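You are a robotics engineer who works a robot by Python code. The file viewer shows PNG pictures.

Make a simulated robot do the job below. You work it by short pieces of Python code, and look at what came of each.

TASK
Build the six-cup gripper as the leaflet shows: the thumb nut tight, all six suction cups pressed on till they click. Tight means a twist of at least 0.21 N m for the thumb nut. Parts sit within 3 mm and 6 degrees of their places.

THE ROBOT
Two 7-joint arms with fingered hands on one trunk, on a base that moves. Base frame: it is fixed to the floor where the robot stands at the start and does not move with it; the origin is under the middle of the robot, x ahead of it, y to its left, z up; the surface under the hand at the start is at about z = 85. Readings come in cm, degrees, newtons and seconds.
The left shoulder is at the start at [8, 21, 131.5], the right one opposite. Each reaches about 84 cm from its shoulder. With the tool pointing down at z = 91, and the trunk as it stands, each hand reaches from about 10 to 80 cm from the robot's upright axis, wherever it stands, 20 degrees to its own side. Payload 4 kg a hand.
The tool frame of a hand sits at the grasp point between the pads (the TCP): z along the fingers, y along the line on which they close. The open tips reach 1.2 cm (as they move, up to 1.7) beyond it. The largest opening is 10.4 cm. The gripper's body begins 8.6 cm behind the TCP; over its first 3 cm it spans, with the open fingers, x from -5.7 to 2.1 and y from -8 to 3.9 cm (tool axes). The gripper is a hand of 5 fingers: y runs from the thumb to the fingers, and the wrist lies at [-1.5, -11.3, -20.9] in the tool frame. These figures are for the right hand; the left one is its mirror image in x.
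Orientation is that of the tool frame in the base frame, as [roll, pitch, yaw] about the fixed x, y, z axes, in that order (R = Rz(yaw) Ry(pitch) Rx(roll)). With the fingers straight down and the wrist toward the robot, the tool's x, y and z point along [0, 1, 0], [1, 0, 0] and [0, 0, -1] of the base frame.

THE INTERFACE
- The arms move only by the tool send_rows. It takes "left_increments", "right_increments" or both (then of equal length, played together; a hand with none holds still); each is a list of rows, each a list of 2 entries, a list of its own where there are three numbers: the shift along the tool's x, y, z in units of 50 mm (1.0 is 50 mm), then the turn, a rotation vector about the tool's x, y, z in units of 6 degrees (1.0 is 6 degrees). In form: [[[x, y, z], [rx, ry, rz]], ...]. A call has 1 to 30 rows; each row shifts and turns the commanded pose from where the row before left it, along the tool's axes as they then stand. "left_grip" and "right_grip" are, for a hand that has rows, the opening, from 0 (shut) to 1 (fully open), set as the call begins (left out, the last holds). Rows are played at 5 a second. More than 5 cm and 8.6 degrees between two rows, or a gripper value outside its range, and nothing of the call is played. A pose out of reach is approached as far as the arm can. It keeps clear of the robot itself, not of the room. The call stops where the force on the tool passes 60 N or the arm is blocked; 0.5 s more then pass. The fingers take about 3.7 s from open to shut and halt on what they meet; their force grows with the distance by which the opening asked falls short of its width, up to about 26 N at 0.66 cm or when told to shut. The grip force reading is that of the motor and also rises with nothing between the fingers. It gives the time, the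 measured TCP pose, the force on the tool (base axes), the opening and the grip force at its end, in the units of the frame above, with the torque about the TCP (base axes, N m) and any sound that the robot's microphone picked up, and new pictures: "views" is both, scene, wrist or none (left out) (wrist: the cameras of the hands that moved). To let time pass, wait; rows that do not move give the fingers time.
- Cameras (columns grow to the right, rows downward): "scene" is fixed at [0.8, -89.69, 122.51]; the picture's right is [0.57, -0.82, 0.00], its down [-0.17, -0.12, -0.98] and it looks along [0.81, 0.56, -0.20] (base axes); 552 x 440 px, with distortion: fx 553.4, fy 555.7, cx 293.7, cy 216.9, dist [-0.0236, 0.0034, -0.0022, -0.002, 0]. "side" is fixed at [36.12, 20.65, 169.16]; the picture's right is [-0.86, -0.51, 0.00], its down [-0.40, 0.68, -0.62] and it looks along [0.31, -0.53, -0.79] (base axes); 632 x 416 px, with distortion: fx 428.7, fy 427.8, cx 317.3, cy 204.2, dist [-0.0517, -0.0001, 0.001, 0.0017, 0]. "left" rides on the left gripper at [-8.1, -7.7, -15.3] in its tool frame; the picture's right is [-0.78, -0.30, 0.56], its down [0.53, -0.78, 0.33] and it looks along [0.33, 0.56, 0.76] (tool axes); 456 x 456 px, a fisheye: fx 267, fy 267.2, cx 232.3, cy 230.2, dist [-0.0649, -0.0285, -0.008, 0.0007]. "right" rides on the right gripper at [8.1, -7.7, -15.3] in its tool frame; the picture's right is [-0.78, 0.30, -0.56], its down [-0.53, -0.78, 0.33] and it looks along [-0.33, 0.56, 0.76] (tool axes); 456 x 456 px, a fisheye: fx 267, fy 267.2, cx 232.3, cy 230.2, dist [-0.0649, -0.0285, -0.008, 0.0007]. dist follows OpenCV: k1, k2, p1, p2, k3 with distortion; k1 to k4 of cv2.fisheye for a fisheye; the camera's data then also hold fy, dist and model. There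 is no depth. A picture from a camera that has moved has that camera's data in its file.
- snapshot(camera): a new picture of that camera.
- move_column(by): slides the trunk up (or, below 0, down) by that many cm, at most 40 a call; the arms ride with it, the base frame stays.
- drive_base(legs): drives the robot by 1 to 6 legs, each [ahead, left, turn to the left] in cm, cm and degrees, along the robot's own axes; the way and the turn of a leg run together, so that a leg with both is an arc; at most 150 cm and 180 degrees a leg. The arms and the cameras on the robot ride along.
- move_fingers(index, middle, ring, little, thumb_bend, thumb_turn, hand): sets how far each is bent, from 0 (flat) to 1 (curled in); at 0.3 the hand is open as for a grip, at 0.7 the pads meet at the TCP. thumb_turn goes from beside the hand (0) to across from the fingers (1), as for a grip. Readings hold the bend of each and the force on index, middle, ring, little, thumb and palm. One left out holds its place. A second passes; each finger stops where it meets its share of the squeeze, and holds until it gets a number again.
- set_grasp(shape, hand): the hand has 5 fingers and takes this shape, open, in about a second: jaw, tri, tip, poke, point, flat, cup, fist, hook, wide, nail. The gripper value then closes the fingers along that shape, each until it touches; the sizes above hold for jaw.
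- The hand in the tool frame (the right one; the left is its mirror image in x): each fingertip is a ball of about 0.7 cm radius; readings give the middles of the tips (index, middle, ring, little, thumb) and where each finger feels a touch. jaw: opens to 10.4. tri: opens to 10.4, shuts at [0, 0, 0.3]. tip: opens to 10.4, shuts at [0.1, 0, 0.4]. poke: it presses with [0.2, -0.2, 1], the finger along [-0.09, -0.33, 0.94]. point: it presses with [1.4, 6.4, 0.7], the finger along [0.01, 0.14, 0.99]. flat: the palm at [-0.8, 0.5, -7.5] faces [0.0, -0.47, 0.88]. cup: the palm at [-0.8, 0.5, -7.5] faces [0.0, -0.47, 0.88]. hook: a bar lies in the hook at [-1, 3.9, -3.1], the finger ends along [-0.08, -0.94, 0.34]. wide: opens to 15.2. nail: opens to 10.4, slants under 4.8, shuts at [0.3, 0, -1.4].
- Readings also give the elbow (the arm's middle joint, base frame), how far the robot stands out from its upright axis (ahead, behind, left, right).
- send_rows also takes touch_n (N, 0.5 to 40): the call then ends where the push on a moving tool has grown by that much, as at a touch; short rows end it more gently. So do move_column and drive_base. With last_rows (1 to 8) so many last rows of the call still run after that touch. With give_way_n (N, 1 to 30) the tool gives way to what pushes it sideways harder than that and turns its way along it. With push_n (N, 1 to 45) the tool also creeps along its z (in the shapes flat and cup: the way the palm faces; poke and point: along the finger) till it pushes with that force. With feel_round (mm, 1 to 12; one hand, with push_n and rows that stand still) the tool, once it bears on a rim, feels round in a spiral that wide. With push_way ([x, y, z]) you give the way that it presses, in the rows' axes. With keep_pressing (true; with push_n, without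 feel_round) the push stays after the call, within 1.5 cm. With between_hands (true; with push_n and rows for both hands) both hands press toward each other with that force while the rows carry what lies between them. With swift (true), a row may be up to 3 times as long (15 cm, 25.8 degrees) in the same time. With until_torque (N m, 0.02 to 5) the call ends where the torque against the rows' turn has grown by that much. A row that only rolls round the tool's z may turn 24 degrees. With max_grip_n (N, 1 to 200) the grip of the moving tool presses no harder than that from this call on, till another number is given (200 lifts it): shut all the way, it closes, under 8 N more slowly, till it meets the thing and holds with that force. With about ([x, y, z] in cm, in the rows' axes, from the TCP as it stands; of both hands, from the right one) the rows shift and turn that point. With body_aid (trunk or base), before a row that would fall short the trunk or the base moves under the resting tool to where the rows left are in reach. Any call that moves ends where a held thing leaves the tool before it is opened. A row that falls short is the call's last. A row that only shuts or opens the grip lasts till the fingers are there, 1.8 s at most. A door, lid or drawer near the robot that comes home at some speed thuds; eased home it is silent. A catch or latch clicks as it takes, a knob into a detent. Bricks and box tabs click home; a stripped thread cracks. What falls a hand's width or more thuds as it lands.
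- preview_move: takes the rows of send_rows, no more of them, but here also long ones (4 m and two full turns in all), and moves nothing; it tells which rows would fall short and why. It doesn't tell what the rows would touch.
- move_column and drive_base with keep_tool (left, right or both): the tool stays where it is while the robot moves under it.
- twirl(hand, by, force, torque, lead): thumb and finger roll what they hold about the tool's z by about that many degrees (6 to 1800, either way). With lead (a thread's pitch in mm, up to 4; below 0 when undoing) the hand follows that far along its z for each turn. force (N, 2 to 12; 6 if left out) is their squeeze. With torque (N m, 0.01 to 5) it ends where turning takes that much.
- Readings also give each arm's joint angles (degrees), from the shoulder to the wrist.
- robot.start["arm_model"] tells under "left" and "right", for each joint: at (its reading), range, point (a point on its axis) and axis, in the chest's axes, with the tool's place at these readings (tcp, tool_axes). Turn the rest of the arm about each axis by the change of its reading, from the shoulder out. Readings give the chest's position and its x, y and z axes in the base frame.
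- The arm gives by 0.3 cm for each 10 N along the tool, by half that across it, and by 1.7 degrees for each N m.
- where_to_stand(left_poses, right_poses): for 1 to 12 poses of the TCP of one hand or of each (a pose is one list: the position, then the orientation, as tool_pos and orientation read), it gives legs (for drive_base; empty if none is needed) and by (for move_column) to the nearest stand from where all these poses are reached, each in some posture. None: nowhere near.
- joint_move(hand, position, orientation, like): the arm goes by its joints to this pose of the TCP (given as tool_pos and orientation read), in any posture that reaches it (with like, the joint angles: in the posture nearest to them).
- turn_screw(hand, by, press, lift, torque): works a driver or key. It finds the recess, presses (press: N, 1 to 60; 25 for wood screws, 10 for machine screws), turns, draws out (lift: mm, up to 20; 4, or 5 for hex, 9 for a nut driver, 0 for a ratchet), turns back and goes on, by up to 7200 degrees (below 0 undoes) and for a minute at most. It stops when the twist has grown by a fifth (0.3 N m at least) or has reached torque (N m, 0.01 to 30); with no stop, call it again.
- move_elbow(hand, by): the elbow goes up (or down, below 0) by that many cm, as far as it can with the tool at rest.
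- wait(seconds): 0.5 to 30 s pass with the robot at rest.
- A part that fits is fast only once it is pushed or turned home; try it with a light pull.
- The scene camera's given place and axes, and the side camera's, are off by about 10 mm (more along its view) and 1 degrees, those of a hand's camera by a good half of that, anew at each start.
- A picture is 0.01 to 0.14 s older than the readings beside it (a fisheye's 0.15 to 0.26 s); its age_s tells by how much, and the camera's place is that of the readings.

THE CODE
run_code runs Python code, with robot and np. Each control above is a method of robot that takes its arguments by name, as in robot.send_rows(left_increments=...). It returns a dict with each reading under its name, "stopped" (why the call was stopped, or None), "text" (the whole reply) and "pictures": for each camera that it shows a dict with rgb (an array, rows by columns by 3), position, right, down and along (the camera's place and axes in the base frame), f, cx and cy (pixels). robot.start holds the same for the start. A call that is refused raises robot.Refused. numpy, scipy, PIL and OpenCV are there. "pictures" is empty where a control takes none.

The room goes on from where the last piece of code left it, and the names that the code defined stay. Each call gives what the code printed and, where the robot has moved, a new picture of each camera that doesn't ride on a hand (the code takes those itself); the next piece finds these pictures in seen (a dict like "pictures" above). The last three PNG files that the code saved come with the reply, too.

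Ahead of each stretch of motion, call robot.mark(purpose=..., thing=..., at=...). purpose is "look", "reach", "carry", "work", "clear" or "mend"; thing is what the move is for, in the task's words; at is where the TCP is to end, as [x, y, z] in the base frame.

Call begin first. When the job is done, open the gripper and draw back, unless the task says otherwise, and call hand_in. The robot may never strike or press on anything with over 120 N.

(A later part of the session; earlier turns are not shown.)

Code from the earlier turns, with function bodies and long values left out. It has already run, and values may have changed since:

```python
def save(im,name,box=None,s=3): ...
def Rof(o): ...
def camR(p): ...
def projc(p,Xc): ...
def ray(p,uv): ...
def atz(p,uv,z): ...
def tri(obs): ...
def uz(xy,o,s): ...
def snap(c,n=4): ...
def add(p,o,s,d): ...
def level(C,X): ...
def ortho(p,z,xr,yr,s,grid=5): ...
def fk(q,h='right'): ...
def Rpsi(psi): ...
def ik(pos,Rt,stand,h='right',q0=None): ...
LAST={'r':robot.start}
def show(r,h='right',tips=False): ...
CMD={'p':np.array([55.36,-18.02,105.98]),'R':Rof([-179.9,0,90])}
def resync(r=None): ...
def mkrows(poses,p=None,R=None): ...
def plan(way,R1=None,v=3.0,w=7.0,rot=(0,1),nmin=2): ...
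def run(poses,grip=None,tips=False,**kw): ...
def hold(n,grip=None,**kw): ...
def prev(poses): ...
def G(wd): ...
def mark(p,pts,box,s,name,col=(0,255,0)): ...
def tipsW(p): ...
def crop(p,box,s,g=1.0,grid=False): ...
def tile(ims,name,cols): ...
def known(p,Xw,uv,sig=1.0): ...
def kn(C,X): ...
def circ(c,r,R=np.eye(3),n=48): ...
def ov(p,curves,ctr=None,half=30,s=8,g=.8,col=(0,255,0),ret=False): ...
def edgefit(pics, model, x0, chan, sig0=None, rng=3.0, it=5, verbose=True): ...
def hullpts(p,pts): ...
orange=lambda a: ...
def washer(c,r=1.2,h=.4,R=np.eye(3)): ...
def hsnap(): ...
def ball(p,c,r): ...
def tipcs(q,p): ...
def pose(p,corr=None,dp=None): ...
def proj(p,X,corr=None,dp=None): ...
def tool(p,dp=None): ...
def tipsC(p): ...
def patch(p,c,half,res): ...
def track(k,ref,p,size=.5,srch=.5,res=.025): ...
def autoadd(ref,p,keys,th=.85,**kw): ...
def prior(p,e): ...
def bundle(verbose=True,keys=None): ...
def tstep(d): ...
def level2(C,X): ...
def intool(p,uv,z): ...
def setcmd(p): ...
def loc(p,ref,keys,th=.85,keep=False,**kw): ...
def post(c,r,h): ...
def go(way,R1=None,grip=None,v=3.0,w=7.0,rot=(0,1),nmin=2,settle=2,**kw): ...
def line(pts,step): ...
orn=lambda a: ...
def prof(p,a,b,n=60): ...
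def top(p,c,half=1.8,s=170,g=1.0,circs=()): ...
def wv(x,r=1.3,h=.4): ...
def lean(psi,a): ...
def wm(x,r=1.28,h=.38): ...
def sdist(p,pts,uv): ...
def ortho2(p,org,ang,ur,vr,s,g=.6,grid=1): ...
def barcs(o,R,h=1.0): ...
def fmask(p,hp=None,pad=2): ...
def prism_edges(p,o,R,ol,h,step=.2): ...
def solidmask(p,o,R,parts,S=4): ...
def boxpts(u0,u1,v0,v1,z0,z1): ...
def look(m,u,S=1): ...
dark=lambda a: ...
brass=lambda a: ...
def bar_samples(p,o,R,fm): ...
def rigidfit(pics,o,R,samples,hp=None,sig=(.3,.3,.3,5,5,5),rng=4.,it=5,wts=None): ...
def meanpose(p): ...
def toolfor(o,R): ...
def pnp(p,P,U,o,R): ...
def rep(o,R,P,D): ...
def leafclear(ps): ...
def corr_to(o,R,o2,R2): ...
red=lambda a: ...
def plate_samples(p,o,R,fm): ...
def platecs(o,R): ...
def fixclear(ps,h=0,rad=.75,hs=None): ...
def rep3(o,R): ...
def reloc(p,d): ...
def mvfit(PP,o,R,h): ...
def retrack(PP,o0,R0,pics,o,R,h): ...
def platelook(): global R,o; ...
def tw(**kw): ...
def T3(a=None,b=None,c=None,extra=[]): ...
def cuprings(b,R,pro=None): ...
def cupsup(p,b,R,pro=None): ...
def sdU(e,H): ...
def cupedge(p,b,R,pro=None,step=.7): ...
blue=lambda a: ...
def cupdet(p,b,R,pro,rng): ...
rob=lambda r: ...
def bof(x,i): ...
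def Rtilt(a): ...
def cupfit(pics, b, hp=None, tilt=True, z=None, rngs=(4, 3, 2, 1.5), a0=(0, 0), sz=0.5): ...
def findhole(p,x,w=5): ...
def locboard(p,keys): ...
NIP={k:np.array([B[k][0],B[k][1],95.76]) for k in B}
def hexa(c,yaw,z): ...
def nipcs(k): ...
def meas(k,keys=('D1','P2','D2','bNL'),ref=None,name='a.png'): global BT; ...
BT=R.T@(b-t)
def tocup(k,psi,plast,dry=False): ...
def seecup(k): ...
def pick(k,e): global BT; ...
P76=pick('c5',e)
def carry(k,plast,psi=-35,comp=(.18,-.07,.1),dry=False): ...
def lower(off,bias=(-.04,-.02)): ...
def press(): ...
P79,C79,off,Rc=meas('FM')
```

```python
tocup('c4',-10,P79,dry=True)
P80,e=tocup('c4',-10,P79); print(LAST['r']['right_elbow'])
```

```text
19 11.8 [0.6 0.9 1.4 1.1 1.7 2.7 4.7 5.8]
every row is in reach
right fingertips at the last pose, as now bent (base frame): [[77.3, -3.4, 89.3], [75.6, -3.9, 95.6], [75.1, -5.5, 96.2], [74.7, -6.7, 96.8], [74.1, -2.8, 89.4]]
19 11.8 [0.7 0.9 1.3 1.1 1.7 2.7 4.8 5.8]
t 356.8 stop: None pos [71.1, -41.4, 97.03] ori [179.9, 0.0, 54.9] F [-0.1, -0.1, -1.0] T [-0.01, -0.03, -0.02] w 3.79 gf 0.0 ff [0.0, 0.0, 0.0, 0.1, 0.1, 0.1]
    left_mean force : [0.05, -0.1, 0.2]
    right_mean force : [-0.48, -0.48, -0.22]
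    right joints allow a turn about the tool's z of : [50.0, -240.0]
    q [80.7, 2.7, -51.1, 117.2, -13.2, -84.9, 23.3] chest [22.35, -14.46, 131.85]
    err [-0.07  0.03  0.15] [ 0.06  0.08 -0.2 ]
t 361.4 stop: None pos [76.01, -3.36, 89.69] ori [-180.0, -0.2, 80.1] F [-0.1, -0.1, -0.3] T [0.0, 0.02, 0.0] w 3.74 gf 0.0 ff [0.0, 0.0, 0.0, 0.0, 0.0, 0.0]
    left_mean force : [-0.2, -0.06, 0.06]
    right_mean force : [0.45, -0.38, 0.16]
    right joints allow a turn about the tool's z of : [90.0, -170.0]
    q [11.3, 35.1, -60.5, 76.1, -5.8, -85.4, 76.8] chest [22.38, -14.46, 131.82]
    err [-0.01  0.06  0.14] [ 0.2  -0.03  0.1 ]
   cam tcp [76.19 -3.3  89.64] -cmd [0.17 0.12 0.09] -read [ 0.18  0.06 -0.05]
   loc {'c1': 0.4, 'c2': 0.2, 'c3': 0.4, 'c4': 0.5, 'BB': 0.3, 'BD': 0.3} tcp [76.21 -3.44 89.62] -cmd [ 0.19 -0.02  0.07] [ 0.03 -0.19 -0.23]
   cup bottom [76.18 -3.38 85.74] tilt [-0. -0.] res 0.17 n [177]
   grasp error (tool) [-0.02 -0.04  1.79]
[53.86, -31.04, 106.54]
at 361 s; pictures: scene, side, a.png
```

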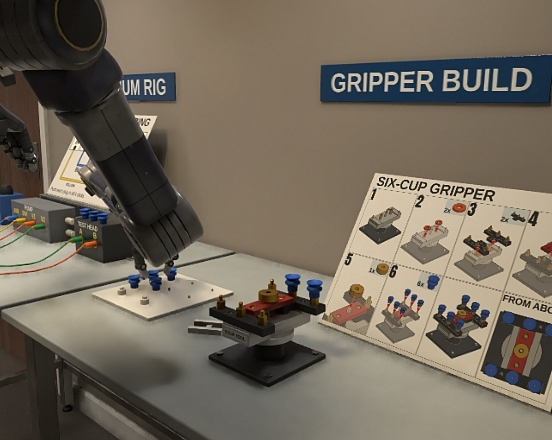

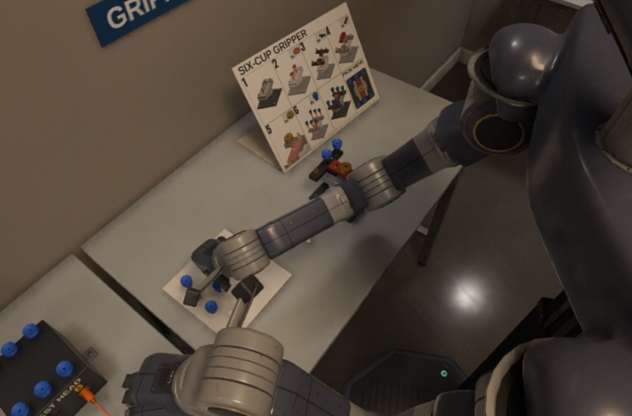

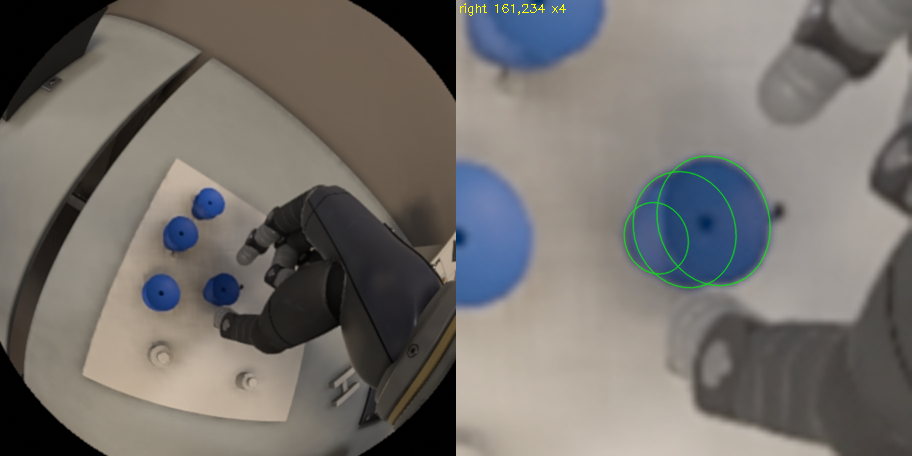

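```python
P81=pick('c4',e)
def heldok():
    r=LAST['r']; T=r.get('right_touch')
    return T and T[0] and T[4] and 2.1<T[0][1]-T[4][1]<2.7 and abs(T[0][0]-T[4][0])<.5
if heldok():
    r=carry('FL',P81,comp=(.12,-.08,.08))
    P82,C82,off,Rc=meas('FL',name='b.png')
```

```text
t 362.6 stop: None pos [75.93, -3.13, 87.9] ori [-180.0, -0.2, 80.1] F [0.5, -0.7, 0.5] T [0.0, -0.05, -0.01] w 3.74 gf 0.0 ff [0.0, 0.1, 0.0, 0.0, 0.1, 0.0]
    right joints allow a turn about the tool's z of : [80.0, -160.0]
    q [10.9, 33.9, -60.8, 73.6, -6.8, -82.6, 77.9] chest [22.38, -14.46, 131.82]
    err [-0.06  0.3   0.14] [ 0.2  -0.03  0.1 ]
t 365.4 stop: None pos [75.94, -3.14, 87.9] ori [-180.0, -0.2, 80.1] F [0.2, 0.1, -0.2] T [0.01, 0.03, -0.02] w 2.32 gf 6.5 ff [5.5, 0.0, 0.1, 0.0, 5.4, 0.0]
[[-0.08, 1.81, 0.37], [-0.84, -0.37, -5.92], [-2.48, -0.55, -6.55], [-3.79, -0.66, -7.08], [-0.04, -1.64, 0.35]] [0.62, 1.0, 1.0, 1.0, 0.63, 1.0]
    left_mean force : [-0.09, 0.03, -0.02]
    right_mean force : [-0.03, 0.05, -0.14]
    right_touch : [[0.05, 1.3, 0.28], None, None, None, [0.21, -1.11, 0.35]]
    right joints allow a turn about the tool's z of : [80.0, -160.0]
    q [10.9, 33.9, -60.8, 73.6, -6.8, -82.6, 77.9] chest [22.39, -14.46, 131.82]
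    err [-0.05  0.29  0.14] [ 0.2  -0.03  0.1 ]
[52.97, -31.07, 106.49]
   cam tcp [76.02 -3.26 87.85] -cmd [0.03 0.17 0.1 ] -read [ 0.08 -0.12 -0.05]
   loc {'c1': 0.5, 'c2': 0.2, 'c3': 0.3, 'BB': 0.3, 'BD': 0.4} tcp [76.18 -3.4  87.78] -cmd [0.18 0.03 0.02] [ 0.02 -0.29 -0.2 ]
   cup bottom [76.27 -3.4  85.79] tilt [1.72 2.73] res 0.11 n [117]
BT [0.01 0.08 1.99]
21 12.5
t 370.3 stop: None pos [71.23, -36.8, 98.02] ori [-179.8, 0.0, 55.0] F [0.0, -0.7, -0.4] T [0.02, 0.03, 0.0] w 2.32 gf 6.8 ff [5.5, 0.0, 0.0, 0.0, 5.4, 0.1]
[[-0.08, 1.81, 0.37], [-0.81, -0.27, -5.88], [-2.47, -0.39, -6.68], [-3.79, -0.66, -7.08], [-0.04, -1.64, 0.35]] [0.62, 1.0, 1.0, 1.0, 0.63, 1.0]
    left_mean force : [-0.48, 0.05, 0.0]
    right_mean force : [-0.2, -0.19, -0.17]
    right_touch : [[0.06, 1.28, 0.33], None, None, None, [0.11, -1.11, 0.31]]
    right joints allow a turn about the tool's z of : [30.0, -250.0]
    q [72.6, 4.5, -54.4, 119.0, -17.9, -91.1, 32.6] chest [22.46, -14.54, 131.78]
    err [-0.19  0.09 -0.06] [ 0.11  0.16 -0.  ]
   cam tcp [ 71.27 -36.83  97.92] -cmd [-0.16  0.06 -0.16] -read [ 0.04 -0.03 -0.1 ]
   loc {'D1': 0.3, 'bNL': 0.4} tcp [ 71.19 -36.94  98.03] -cmd [-0.23 -0.05 -0.05] -read [-0.04 -0.14  0.01] rot [-0.08 -0.01  0.  ]
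   cup bottom [ 71.27 -36.78  96.24] tilt [4.6  1.33] res 0.15 n [106, 47]
   off [-0.16  0.01  0.48] BT [ 0.18 -0.03  1.79]
at 370 s; pictures: scene, side, a.png, b.png
```

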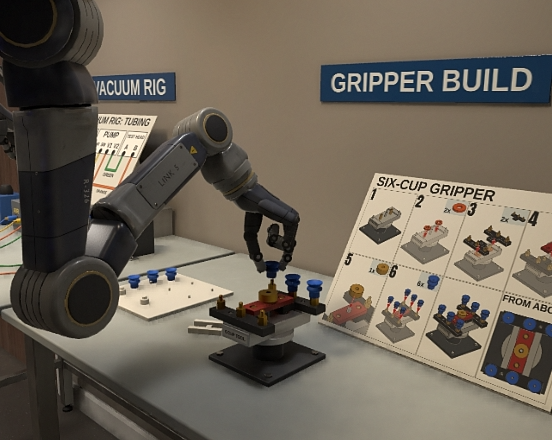

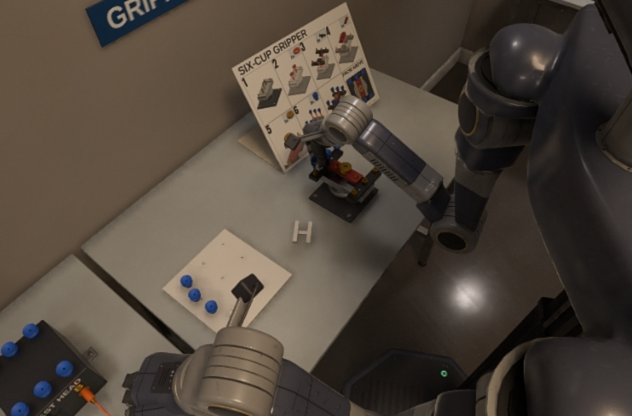

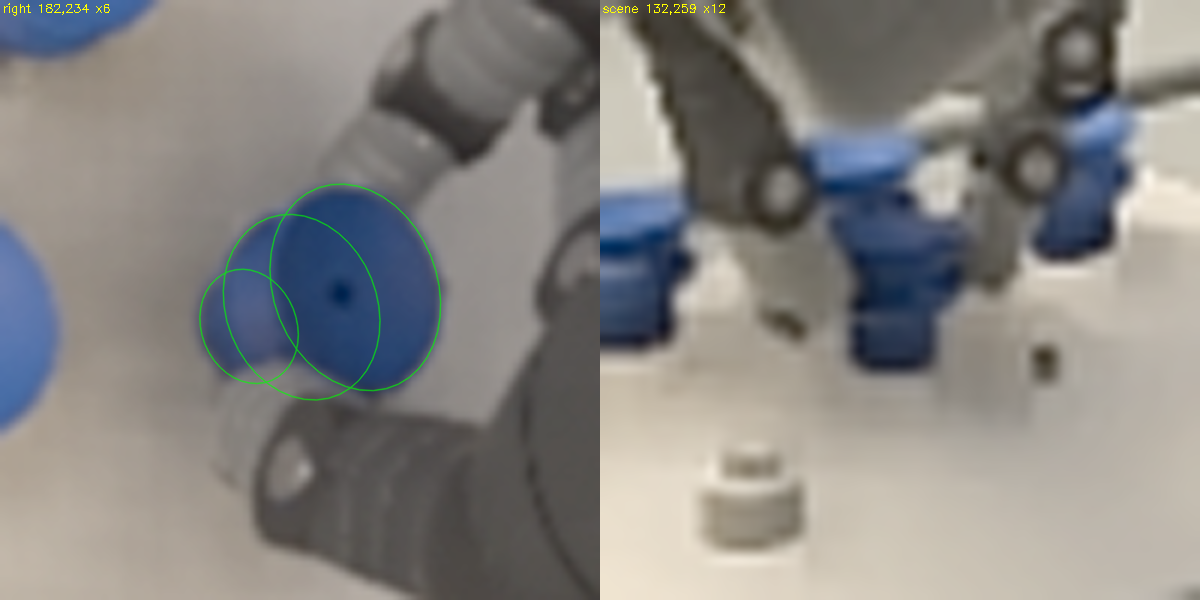

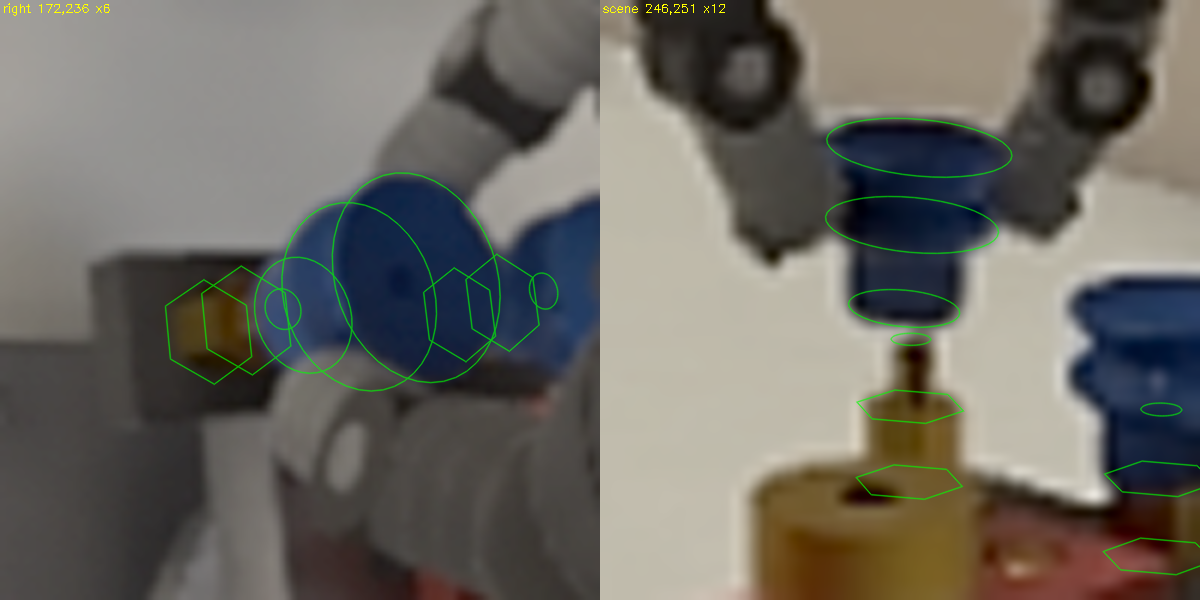

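```python
r=lower(off,bias=(0,-.03))
P83,C83,off,Rc=meas('FL')
```

```text
t 373.4 stop: stopped in row 12 (right hand): the force on the tool changed by as much as was asked; the commanded pose now lies on the row's line, as far along as the tool got pos [71.28, -36.96, 97.03] ori [-179.8, -0.1, 55.0] F [0.2, 0.0, 1.7] T [0.0, 0.02, -0.03] w 2.29 gf 7.2 ff [5.6, 0.0, 0.1, 0.0, 5.4, 0.0]
[[-0.08, 1.81, 0.37], [-0.81, -0.27, -5.88], [-2.47, -0.39, -6.68], [-3.79, -0.66, -7.08], [-0.04, -1.64, 0.35]] [0.62, 1.0, 1.0, 1.0, 0.63, 1.0]
    right_touch : [[0.08, 1.34, 0.27], None, None, None, [0.1, -1.04, 0.23]]
    right joints allow a turn about the tool's z of : [40.0, -250.0]
    stopped in row 12 (right hand) : the force on the tool changed by as much as was asked; the commanded pose now lies on the row's line, as far along as the tool got
    q [73.0, 2.3, -53.8, 117.4, -18.9, -87.9, 31.9] chest [22.43, -14.52, 131.79]
    err [-0.27 -0.04  0.46] [0.2  0.11 0.  ]
   cam tcp [ 71.42 -36.79  96.88] -cmd [ 0.14  0.17 -0.15] -read [ 0.14  0.17 -0.15]
   loc {'D1': 0.0} tcp [ 71.33 -36.84  96.94] -cmd [ 0.05  0.12 -0.09] -read [ 0.05  0.12 -0.09] rot [ 0.01 -0.01 -0.02]
   cup bottom [ 71.43 -36.84  95.02] tilt [4.18 2.06] res 0.23 n [118, 56]
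   off [ 0.   -0.05 -0.74] BT [0.05 0.08 1.92]
at 374 s; pictures: scene, side, a.png
```

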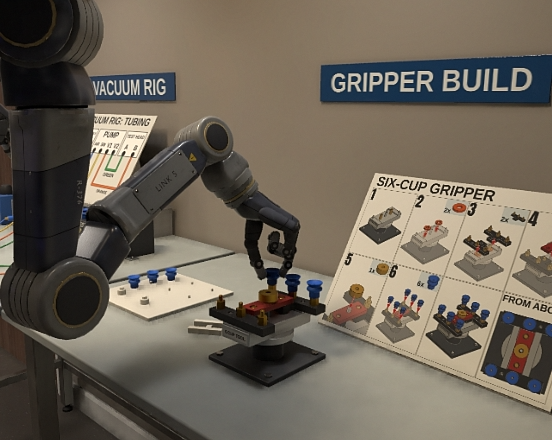

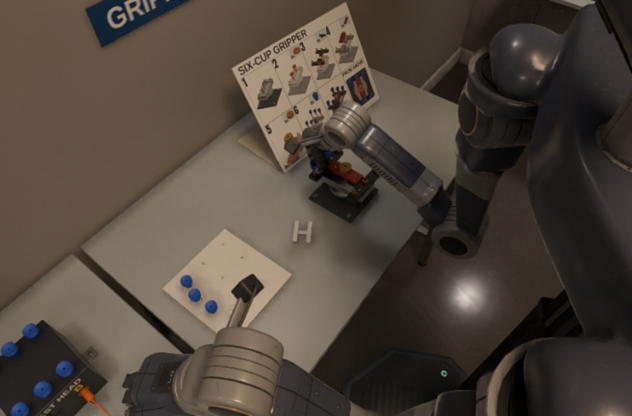

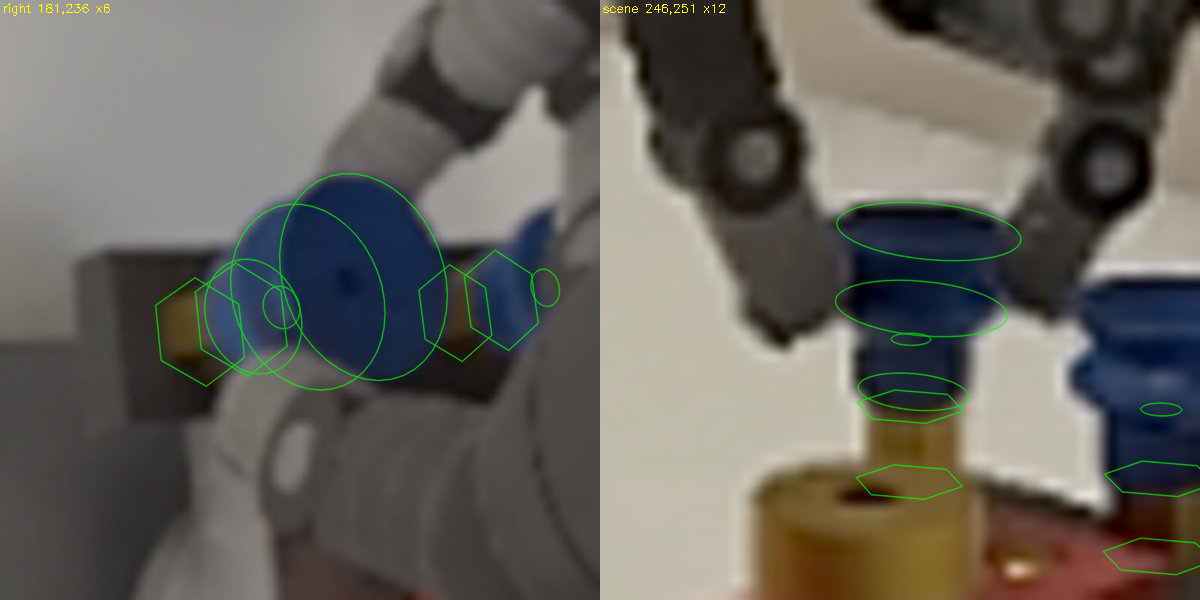

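```python
def press(Rc):
    p0=CMD['p'].copy(); s=-Rc[:,2]*1.0; s[2]=0
    robot.mark(purpose='work',thing='suction cup',at=(p0-[0,0,.2]).tolist())
    r=run([(p0+s*min(1,(i+1)/3)+[0,0,-.09*i],CMD['R']) for i in range(0,10)],0,max_grip_n=17,touch_n=17,tips=True)
    if 'snap' not in str(r.get('heard','')): print('NO CLICK'); return r
    q=CMD['p'].copy(); q[2]=r['right_tool_pos'][2]+.18
    return go([q],grip=0,v=.3,settle=2,max_grip_n=8)
r=press(Rc)
P84,C84,off,Rc=meas('FL')
```

```text
t 375.9 stop: None pos [71.23, -36.83, 96.63] ori [179.4, 0.0, 54.9] F [-1.9, -0.5, 12.4] T [-0.04, -0.03, 0.02] w 2.19 gf 17.3 ff [17.0, 0.1, 0.1, 0.0, 17.8, 0.0]
[[0.17, 1.71, 0.34], [-0.78, -0.15, -5.85], [-2.47, -0.39, -6.68], [-3.79, -0.66, -7.08], [-0.04, -1.64, 0.35]] [0.63, 1.0, 1.0, 1.0, 0.63, 1.0]
    right_touch : [[0.25, 1.29, 0.26], None, None, None, [0.14, -1.1, 0.3]]
    right joints allow a turn about the tool's z of : [40.0, -250.0]
    heard : snap
    q [73.1, 1.0, -53.4, 117.1, -19.9, -86.1, 31.4] chest [22.2, -14.51, 131.88]
    err [-0.01  0.06  0.41] [-0.54 -0.6  -0.1 ]
t 377.2 stop: None pos [71.32, -36.78, 96.78] ori [-180.0, -0.1, 55.0] F [-1.4, -0.6, 2.9] T [0.01, 0.0, 0.05] w 2.04 gf 8.4 ff [6.6, 0.1, 0.0, 0.0, 8.3, 0.0]
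    left_mean force : [0.15, 0.01, 0.24]
    right_mean force : [-0.78, -0.71, 3.99]
    right_touch : [[0.01, 1.32, 0.37], None, None, None, [0.08, -1.07, 0.3]]
    right joints allow a turn about the tool's z of : [40.0, -250.0]
    q [72.8, 1.9, -53.5, 117.2, -19.3, -87.2, 31.6] chest [22.28, -14.54, 131.73]
    err [ 0.08  0.11 -0.03] [-0.11 -0.16 -0.  ]
   cam tcp [ 71.38 -36.9   96.63] -cmd [ 0.13 -0.01 -0.18] -read [ 0.06 -0.12 -0.15]
   loc {'D1': 0.0} tcp [ 71.3  -36.87  96.75] -cmd [ 0.06  0.02 -0.06] -read [-0.02 -0.09 -0.03] rot [-0.    0.01  0.  ]
   cup bottom [ 71.43 -36.9   94.9 ] tilt [3.86 0.97] res 0.16 n [110, 49]
   off [ 0.   -0.12 -0.86] BT [0.05 0.13 1.85]
at 377 s; pictures: scene, side, a.png
```

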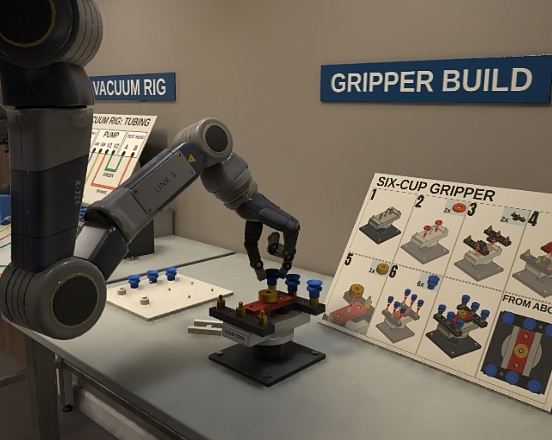

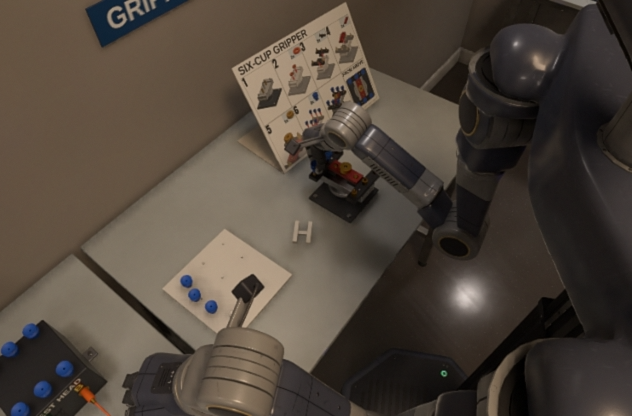

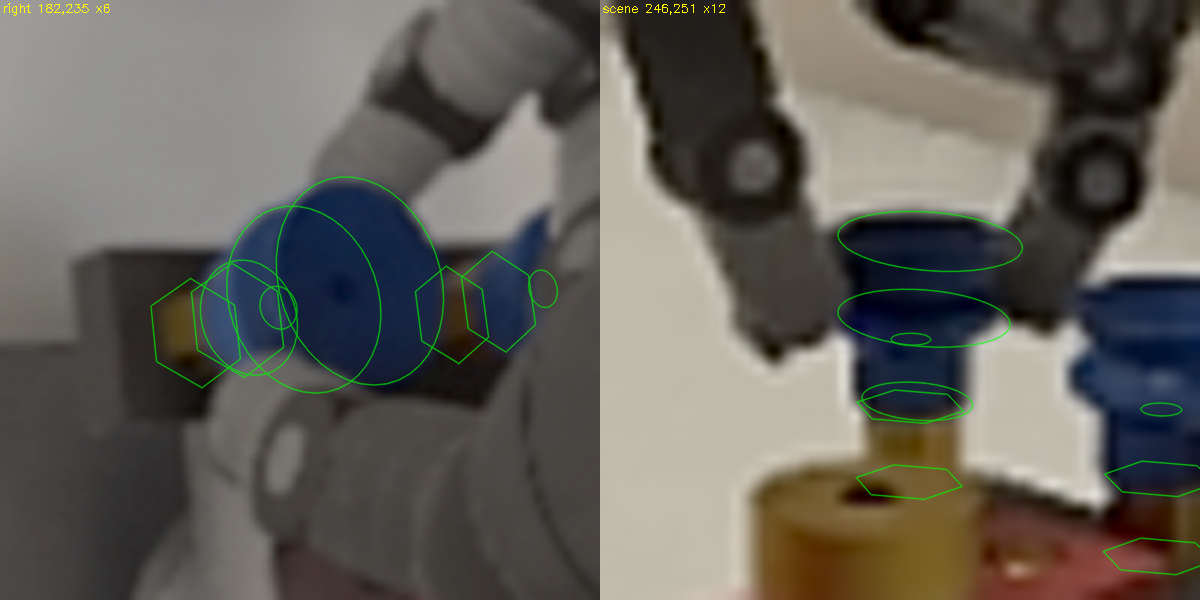

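```python
r=go([CMD['p']+[0,0,.32]],v=.2,settle=2)
P85,C85,off,Rc=meas('FL')
tocup('c3',0,P85,dry=True)
```

```text
t 378.0 stop: None pos [71.32, -36.77, 96.84] ori [-180.0, 0.0, 55.1] F [-0.9, 0.2, -0.4] T [-0.05, -0.07, 0.03] w 1.94 gf 7.7 ff [6.5, 0.0, 0.0, 0.0, 6.6, 0.1]
    left_mean force : [-0.51, 0.49, -0.26]
    right_mean force : [-0.63, -0.69, -0.63]
    right_touch : [[-0.03, 1.36, 0.4], None, None, None, [0.07, -1.09, 0.27]]
    right joints allow a turn about the tool's z of : [40.0, -250.0]
    q [72.8, 1.8, -53.4, 117.6, -19.3, -87.5, 31.5] chest [22.41, -14.5, 131.75]
    err [ 0.08  0.12 -0.29] [-0.2  -0.11  0.1 ]
   cam tcp [ 71.26 -36.83  96.86] -cmd [ 0.02  0.06 -0.27] -read [-0.06 -0.06  0.02]
   loc {'D1': 0.4, 'bNL': 1.2} tcp [ 71.3  -36.86  96.81] -cmd [ 0.06  0.02 -0.32] -read [-0.02 -0.09 -0.03] rot [-0.1  -0.08 -0.01]
   cup bottom [ 71.4  -36.83  94.9 ] tilt [ 1.8  -0.04] res 0.17 n [112, 51]
   off [-0.03 -0.04 -0.86] BT [0.08 0.05 1.91]
20 12.6 [0.8 1.  1.  1.7 3.2 5.1 6.1 7.6]
every row is in reach
right fingertips at the last pose, as now bent (base frame): [[76.1, 1.4, 88.9], [74.1, 0.6, 95.1], [73.9, -1.1, 95.9], [73.7, -2.3, 96.4], [72.7, 1.5, 89.0]]
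at 378 s; pictures: scene, side, a.png
```

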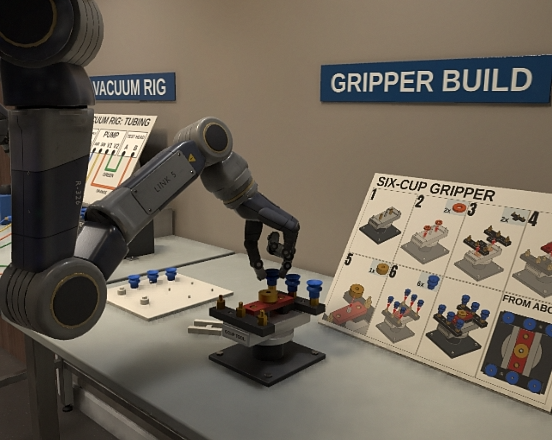

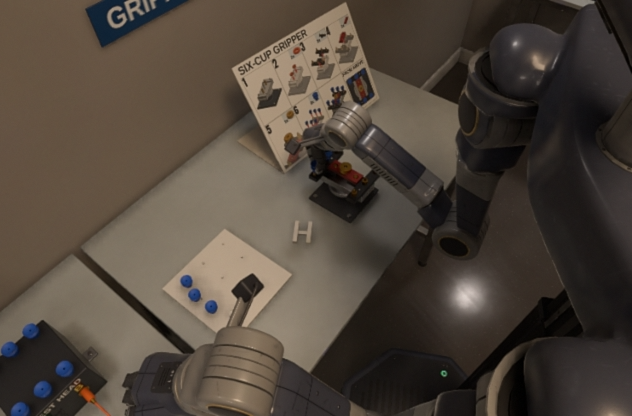

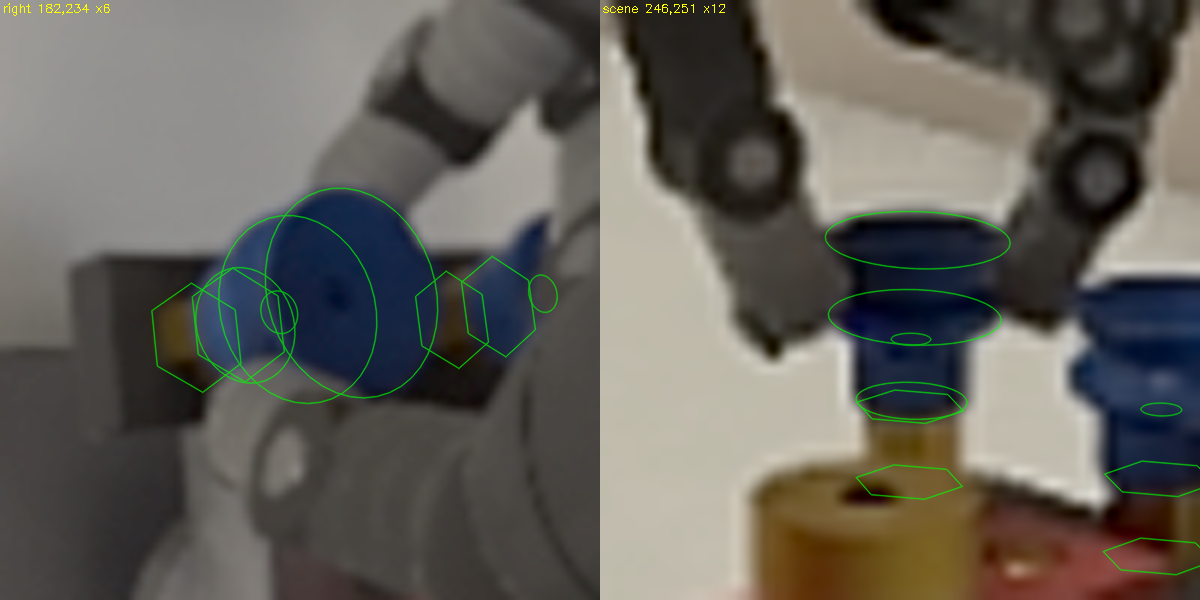

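```python
r=go([CMD['p']+[0,0,.2]],v=.2,settle=2)
P86,C86,off,Rc=meas('FL',name='b.png')
if r['right_mean force'][2]<-1.5 and off[2]<-.78:
    P87,e=tocup('c3',28,P86); print(LAST['r']['right_elbow'])
```

```text
t 378.9 stop: None pos [71.29, -36.89, 97.03] ori [-179.8, 0.0, 55.1] F [-2.0, 0.4, -4.7] T [-0.02, 0.01, 0.03] w 1.88 gf 8.3 ff [5.5, 0.0, 0.0, 0.0, 6.8, 0.0]
    left_mean force : [-0.09, 0.06, -0.52]
    right_mean force : [-1.64, -0.06, -4.8]
    right_touch : [[0.02, 1.3, 0.38], None, None, None, [0.24, -1.05, 0.33]]
    right joints allow a turn about the tool's z of : [40.0, -250.0]
    q [72.6, 2.3, -53.4, 117.6, -18.9, -88.1, 31.7] chest [22.44, -14.51, 131.75]
    err [ 0.05 -0.   -0.3 ] [-0.08  0.06  0.1 ]
   cam tcp [ 71.45 -36.77  96.84] -cmd [ 0.2   0.12 -0.49] -read [ 0.16  0.12 -0.19]
   loc {'D1': 0.3, 'bNL': 0.8} tcp [ 71.38 -36.89  97.01] -cmd [ 0.14 -0.   -0.32] -read [ 0.09  0.   -0.02] rot [-0.07 -0.08 -0.01]
   cup bottom [ 71.4  -36.93  94.93] tilt [-0.81  0.79] res 0.22 n [113, 62]
   off [-0.03 -0.15 -0.83] BT [-0.02  0.04  2.08]
20 12.4 [0.8 1.1 1.1 1.8 3.3 5.3 6.3 8. ]
t 380.8 stop: None pos [71.27, -36.86, 97.08] ori [-179.8, 0.0, 55.1] F [-0.7, -0.4, 0.0] T [-0.01, -0.01, 0.02] w 3.49 gf 0.0 ff [0.0, 0.0, 0.0, 0.0, 0.0, 0.1]
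    left_mean force : [-0.08, -0.07, 0.15]
    right_mean force : [-0.31, -0.01, -0.75]
    right joints allow a turn about the tool's z of : [40.0, -250.0]
    q [72.6, 2.3, -53.4, 117.7, -19.0, -88.2, 31.8] chest [22.42, -14.48, 131.75]
    err [-0.11  0.03  0.07] [-0.08  0.06  0.1 ]
t 385.6 stop: None pos [74.19, 1.41, 89.68] ori [180.0, 0.1, 117.8] F [0.8, 0.4, 0.1] T [0.01, -0.01, -0.01] w 3.49 gf 0.1 ff [0.1, 0.0, 0.1, 0.0, 0.1, 0.0]
    left_mean force : [0.02, -0.29, -0.01]
    right_mean force : [-0.04, 0.21, -0.02]
    right joints allow a turn about the tool's z of : [110.0, -120.0]
    q [18.1, 34.3, -65.2, 79.5, 6.8, -65.7, 42.1] chest [22.63, -14.47, 131.77]
    err [-0.12  0.09  0.13] [-0.09 -0.05 -0.2 ]
   cam tcp [74.26  1.45 89.5 ] -cmd [-0.05  0.13 -0.05] -read [ 0.07  0.04 -0.18]
   loc {'c1': 7.8, 'c2': 0.3, 'c3': 0.1} tcp [74.36  1.38 89.59] -cmd [0.04 0.06 0.04] [0.01 0.02 0.11]
   cup bottom [74.41  1.35 85.78] tilt [ 0. -0.] res 0.1 n [179]
   grasp error (tool) [-0.1   0.04  1.76]
[53.34, -32.95, 106.44]
at 386 s; pictures: scene, side, b.png, a.png
```

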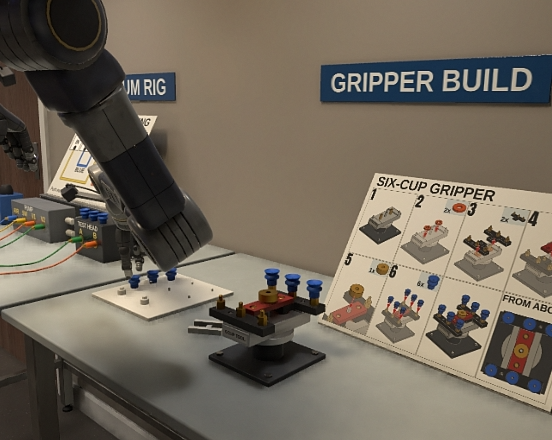

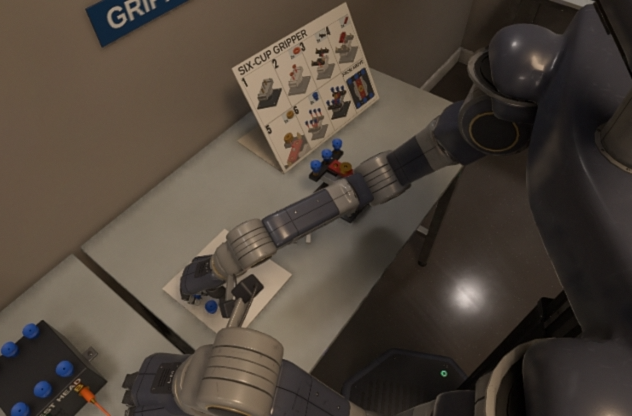

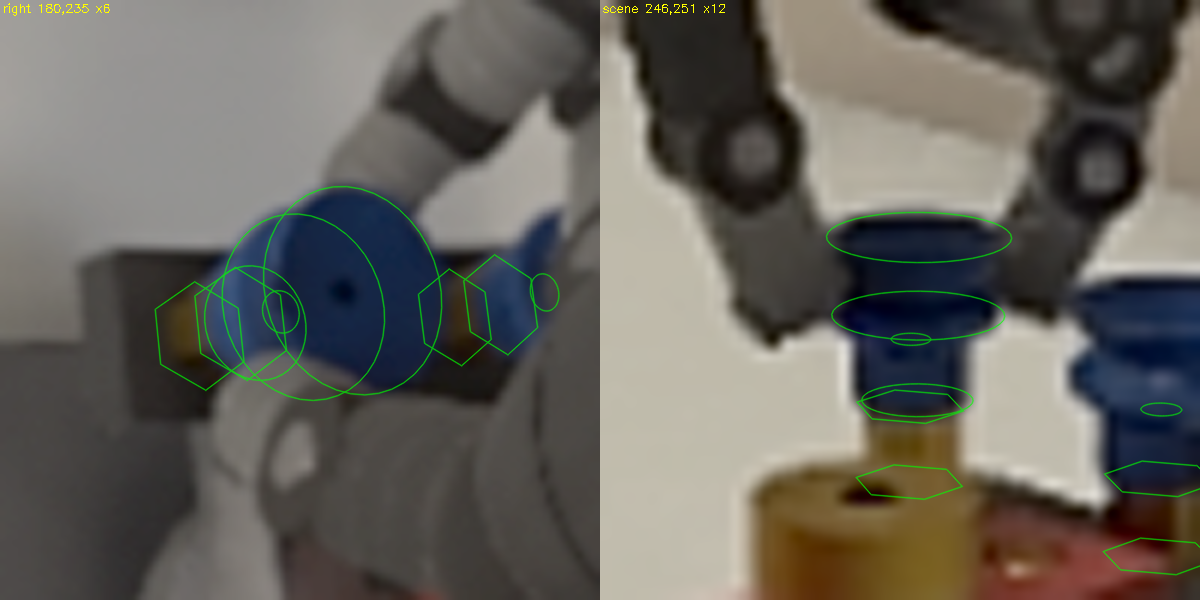

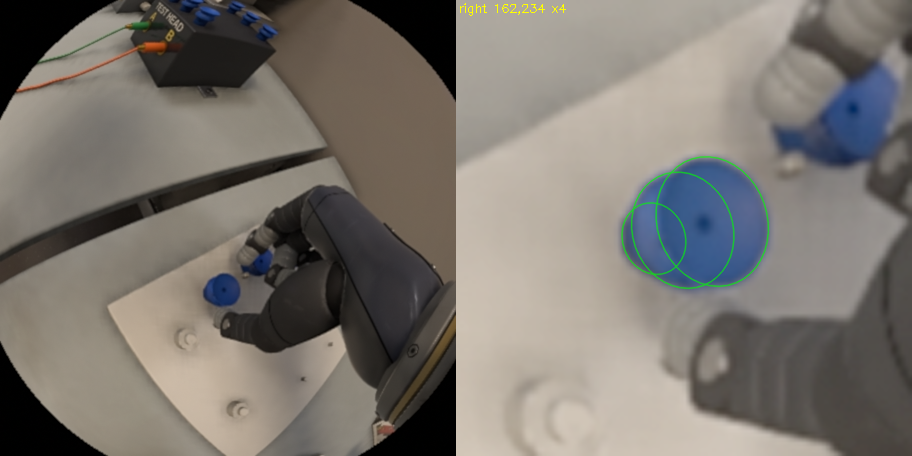

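```python
P88=pick('c3',e); print(heldok()); carry('NR',P88,dry=True)
```

```text
t 386.5 stop: None pos [74.33, 1.42, 87.89] ori [180.0, 0.1, 117.8] F [-0.2, -0.7, -0.1] T [-0.01, -0.01, -0.01] w 3.49 gf 0.0 ff [0.0, 0.0, 0.1, 0.0, 0.0, 0.0]
    right joints allow a turn about the tool's z of : [100.0, -120.0]
    q [17.8, 33.1, -65.4, 77.0, 5.6, -62.7, 42.4] chest [22.64, -14.47, 131.77]
    err [-0.04  0.15  0.1 ] [-0.09 -0.05 -0.2 ]
t 388.9 stop: None pos [74.34, 1.4, 87.92] ori [180.0, 0.1, 117.8] F [0.4, 0.3, -0.3] T [0.0, 0.01, -0.02] w 2.0 gf 7.2 ff [6.8, 0.0, 0.0, 0.1, 6.8, 0.1]
[[0.07, 1.63, 0.4], [-0.9, -0.28, -5.84], [-2.52, -0.49, -6.55], [-3.68, -0.56, -7.02], [0.03, -1.72, 0.31]] [0.62, 1.0, 1.0, 1.0, 0.63, 1.0]
    left_mean force : [0.05, 0.15, -0.09]
    right_mean force : [-0.09, 0.04, 0.14]
    right_touch : [[0.03, 1.27, 0.46], None, None, None, [0.03, -1.08, 0.4]]
    right joints allow a turn about the tool's z of : [100.0, -120.0]
    q [17.9, 33.1, -65.4, 77.0, 5.6, -62.8, 42.4] chest [22.63, -14.47, 131.77]
    err [-0.03  0.13  0.13] [-0.09 -0.05 -0.2 ]
[52.82, -32.7, 106.45]
   cam tcp [74.31  1.54 87.72] -cmd [-0.06  0.27 -0.07] -read [-0.03  0.14 -0.2 ]
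   loc {'c1': 5.2, 'c2': 0.4} tcp [74.31  1.23 87.69] -cmd [-0.07 -0.04 -0.1 ] [0.02 0.05 0.  ]
   cup bottom [74.31  1.3  85.82] tilt [-2.35  4.18] res 0.16 n [125]
BT [0.07 0.03 1.88]
True
27 20.7
every row is in reach
right fingertips at the last pose, as now bent (base frame): [[60.7, -45.4, 97.7], [58.5, -45.0, 103.9], [57.4, -46.2, 104.6], [56.6, -47.2, 105.1], [57.8, -43.5, 97.8]]
at 389 s; pictures: scene, side, a.png
```

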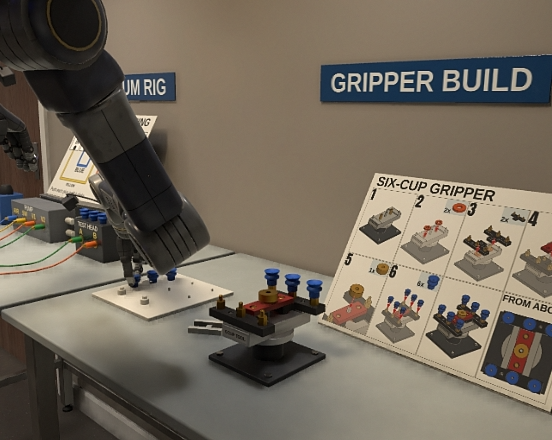

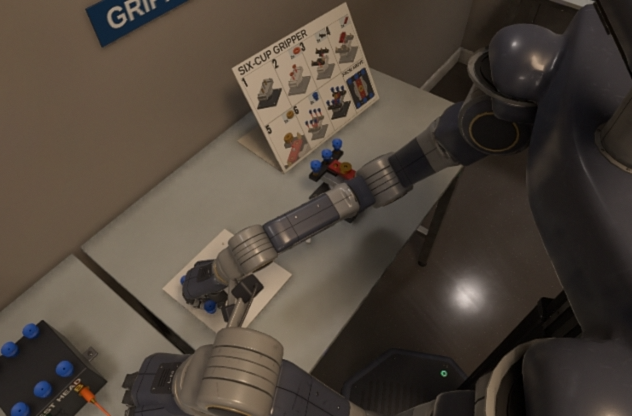

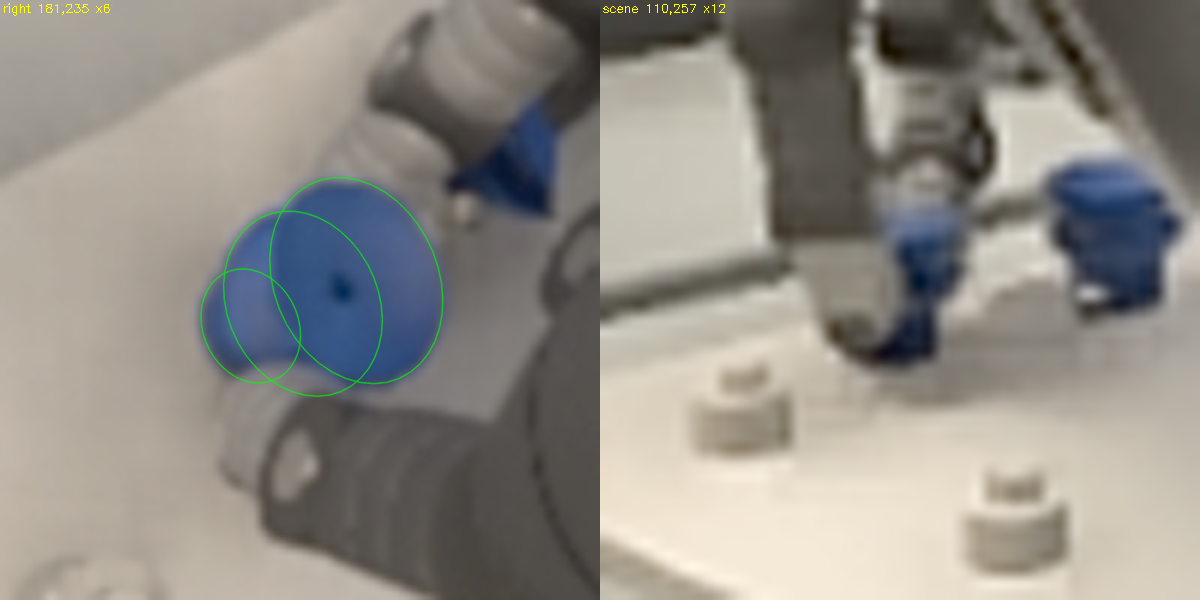

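```python
def noloc(p): p['dp']=np.r_[(p['tcp']+[.08,-.06,-.1]+p['tcpc']+[.03,-.08,0])/2-p['tcpc'],0,0,0]
noloc(P88); BT=np.array([.03,0,2.0])
r=carry('NR',P88,comp=(.1,-.05,.1))
P89,C89,off,Rc=meas('NR',keys=('D1','P2','D2','bNL'))
tile([ov(P89,sum([nipcs(j) for j in NIP],[]),NIP['NM']+[2,0,0],95,6,.7)],'b.png',1)
```

```text
27 20.7
t 395.0 stop: None pos [59.17, -44.35, 98.24] ori [179.9, 0.1, 55.0] F [-0.5, -0.6, 0.5] T [0.0, 0.03, -0.01] w 2.06 gf 6.9 ff [6.9, 0.0, 0.1, 0.1, 6.9, 0.0]
[[-0.08, 1.65, 0.47], [-0.91, -0.13, -5.93], [-2.51, -0.49, -6.49], [-3.68, -0.59, -7.1], [0.03, -1.72, 0.31]] [0.62, 1.0, 1.0, 1.0, 0.63, 1.0]
    left_mean force : [0.16, -0.12, -0.21]
    right_mean force : [0.03, 0.06, -0.27]
    right_touch : [[-0.01, 1.33, 0.3], None, None, None, [0.12, -1.07, 0.3]]
    right joints allow a turn about the tool's z of : [60.0, -70.0]
    q [80.6, -21.7, -21.9, 135.7, -3.4, -78.5, -8.0] chest [22.49, -14.62, 131.8]
    err [-0.17  0.23  0.13] [-0.14 -0.02  0.  ]
   cam tcp [ 59.08 -44.46  98.12] -cmd [-0.26  0.12  0.01] -read [-0.09 -0.11 -0.12]
   loc {'D1': 0.1, 'P2': 0.2, 'D2': 0.2} tcp [ 59.13 -44.52  98.28] -cmd [-0.21  0.06  0.17] -read [-0.04 -0.17  0.04] rot [-0.01 -0.04 -0.02]
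   cup bottom [ 59.14 -44.37  96.48] tilt [0.6  0.79] res 0.17 n [111, 59]
   off [-0.16  0.06  0.72] BT [ 0.12 -0.08  1.79]
at 395 s; pictures: scene, side, a.png, b.png
```

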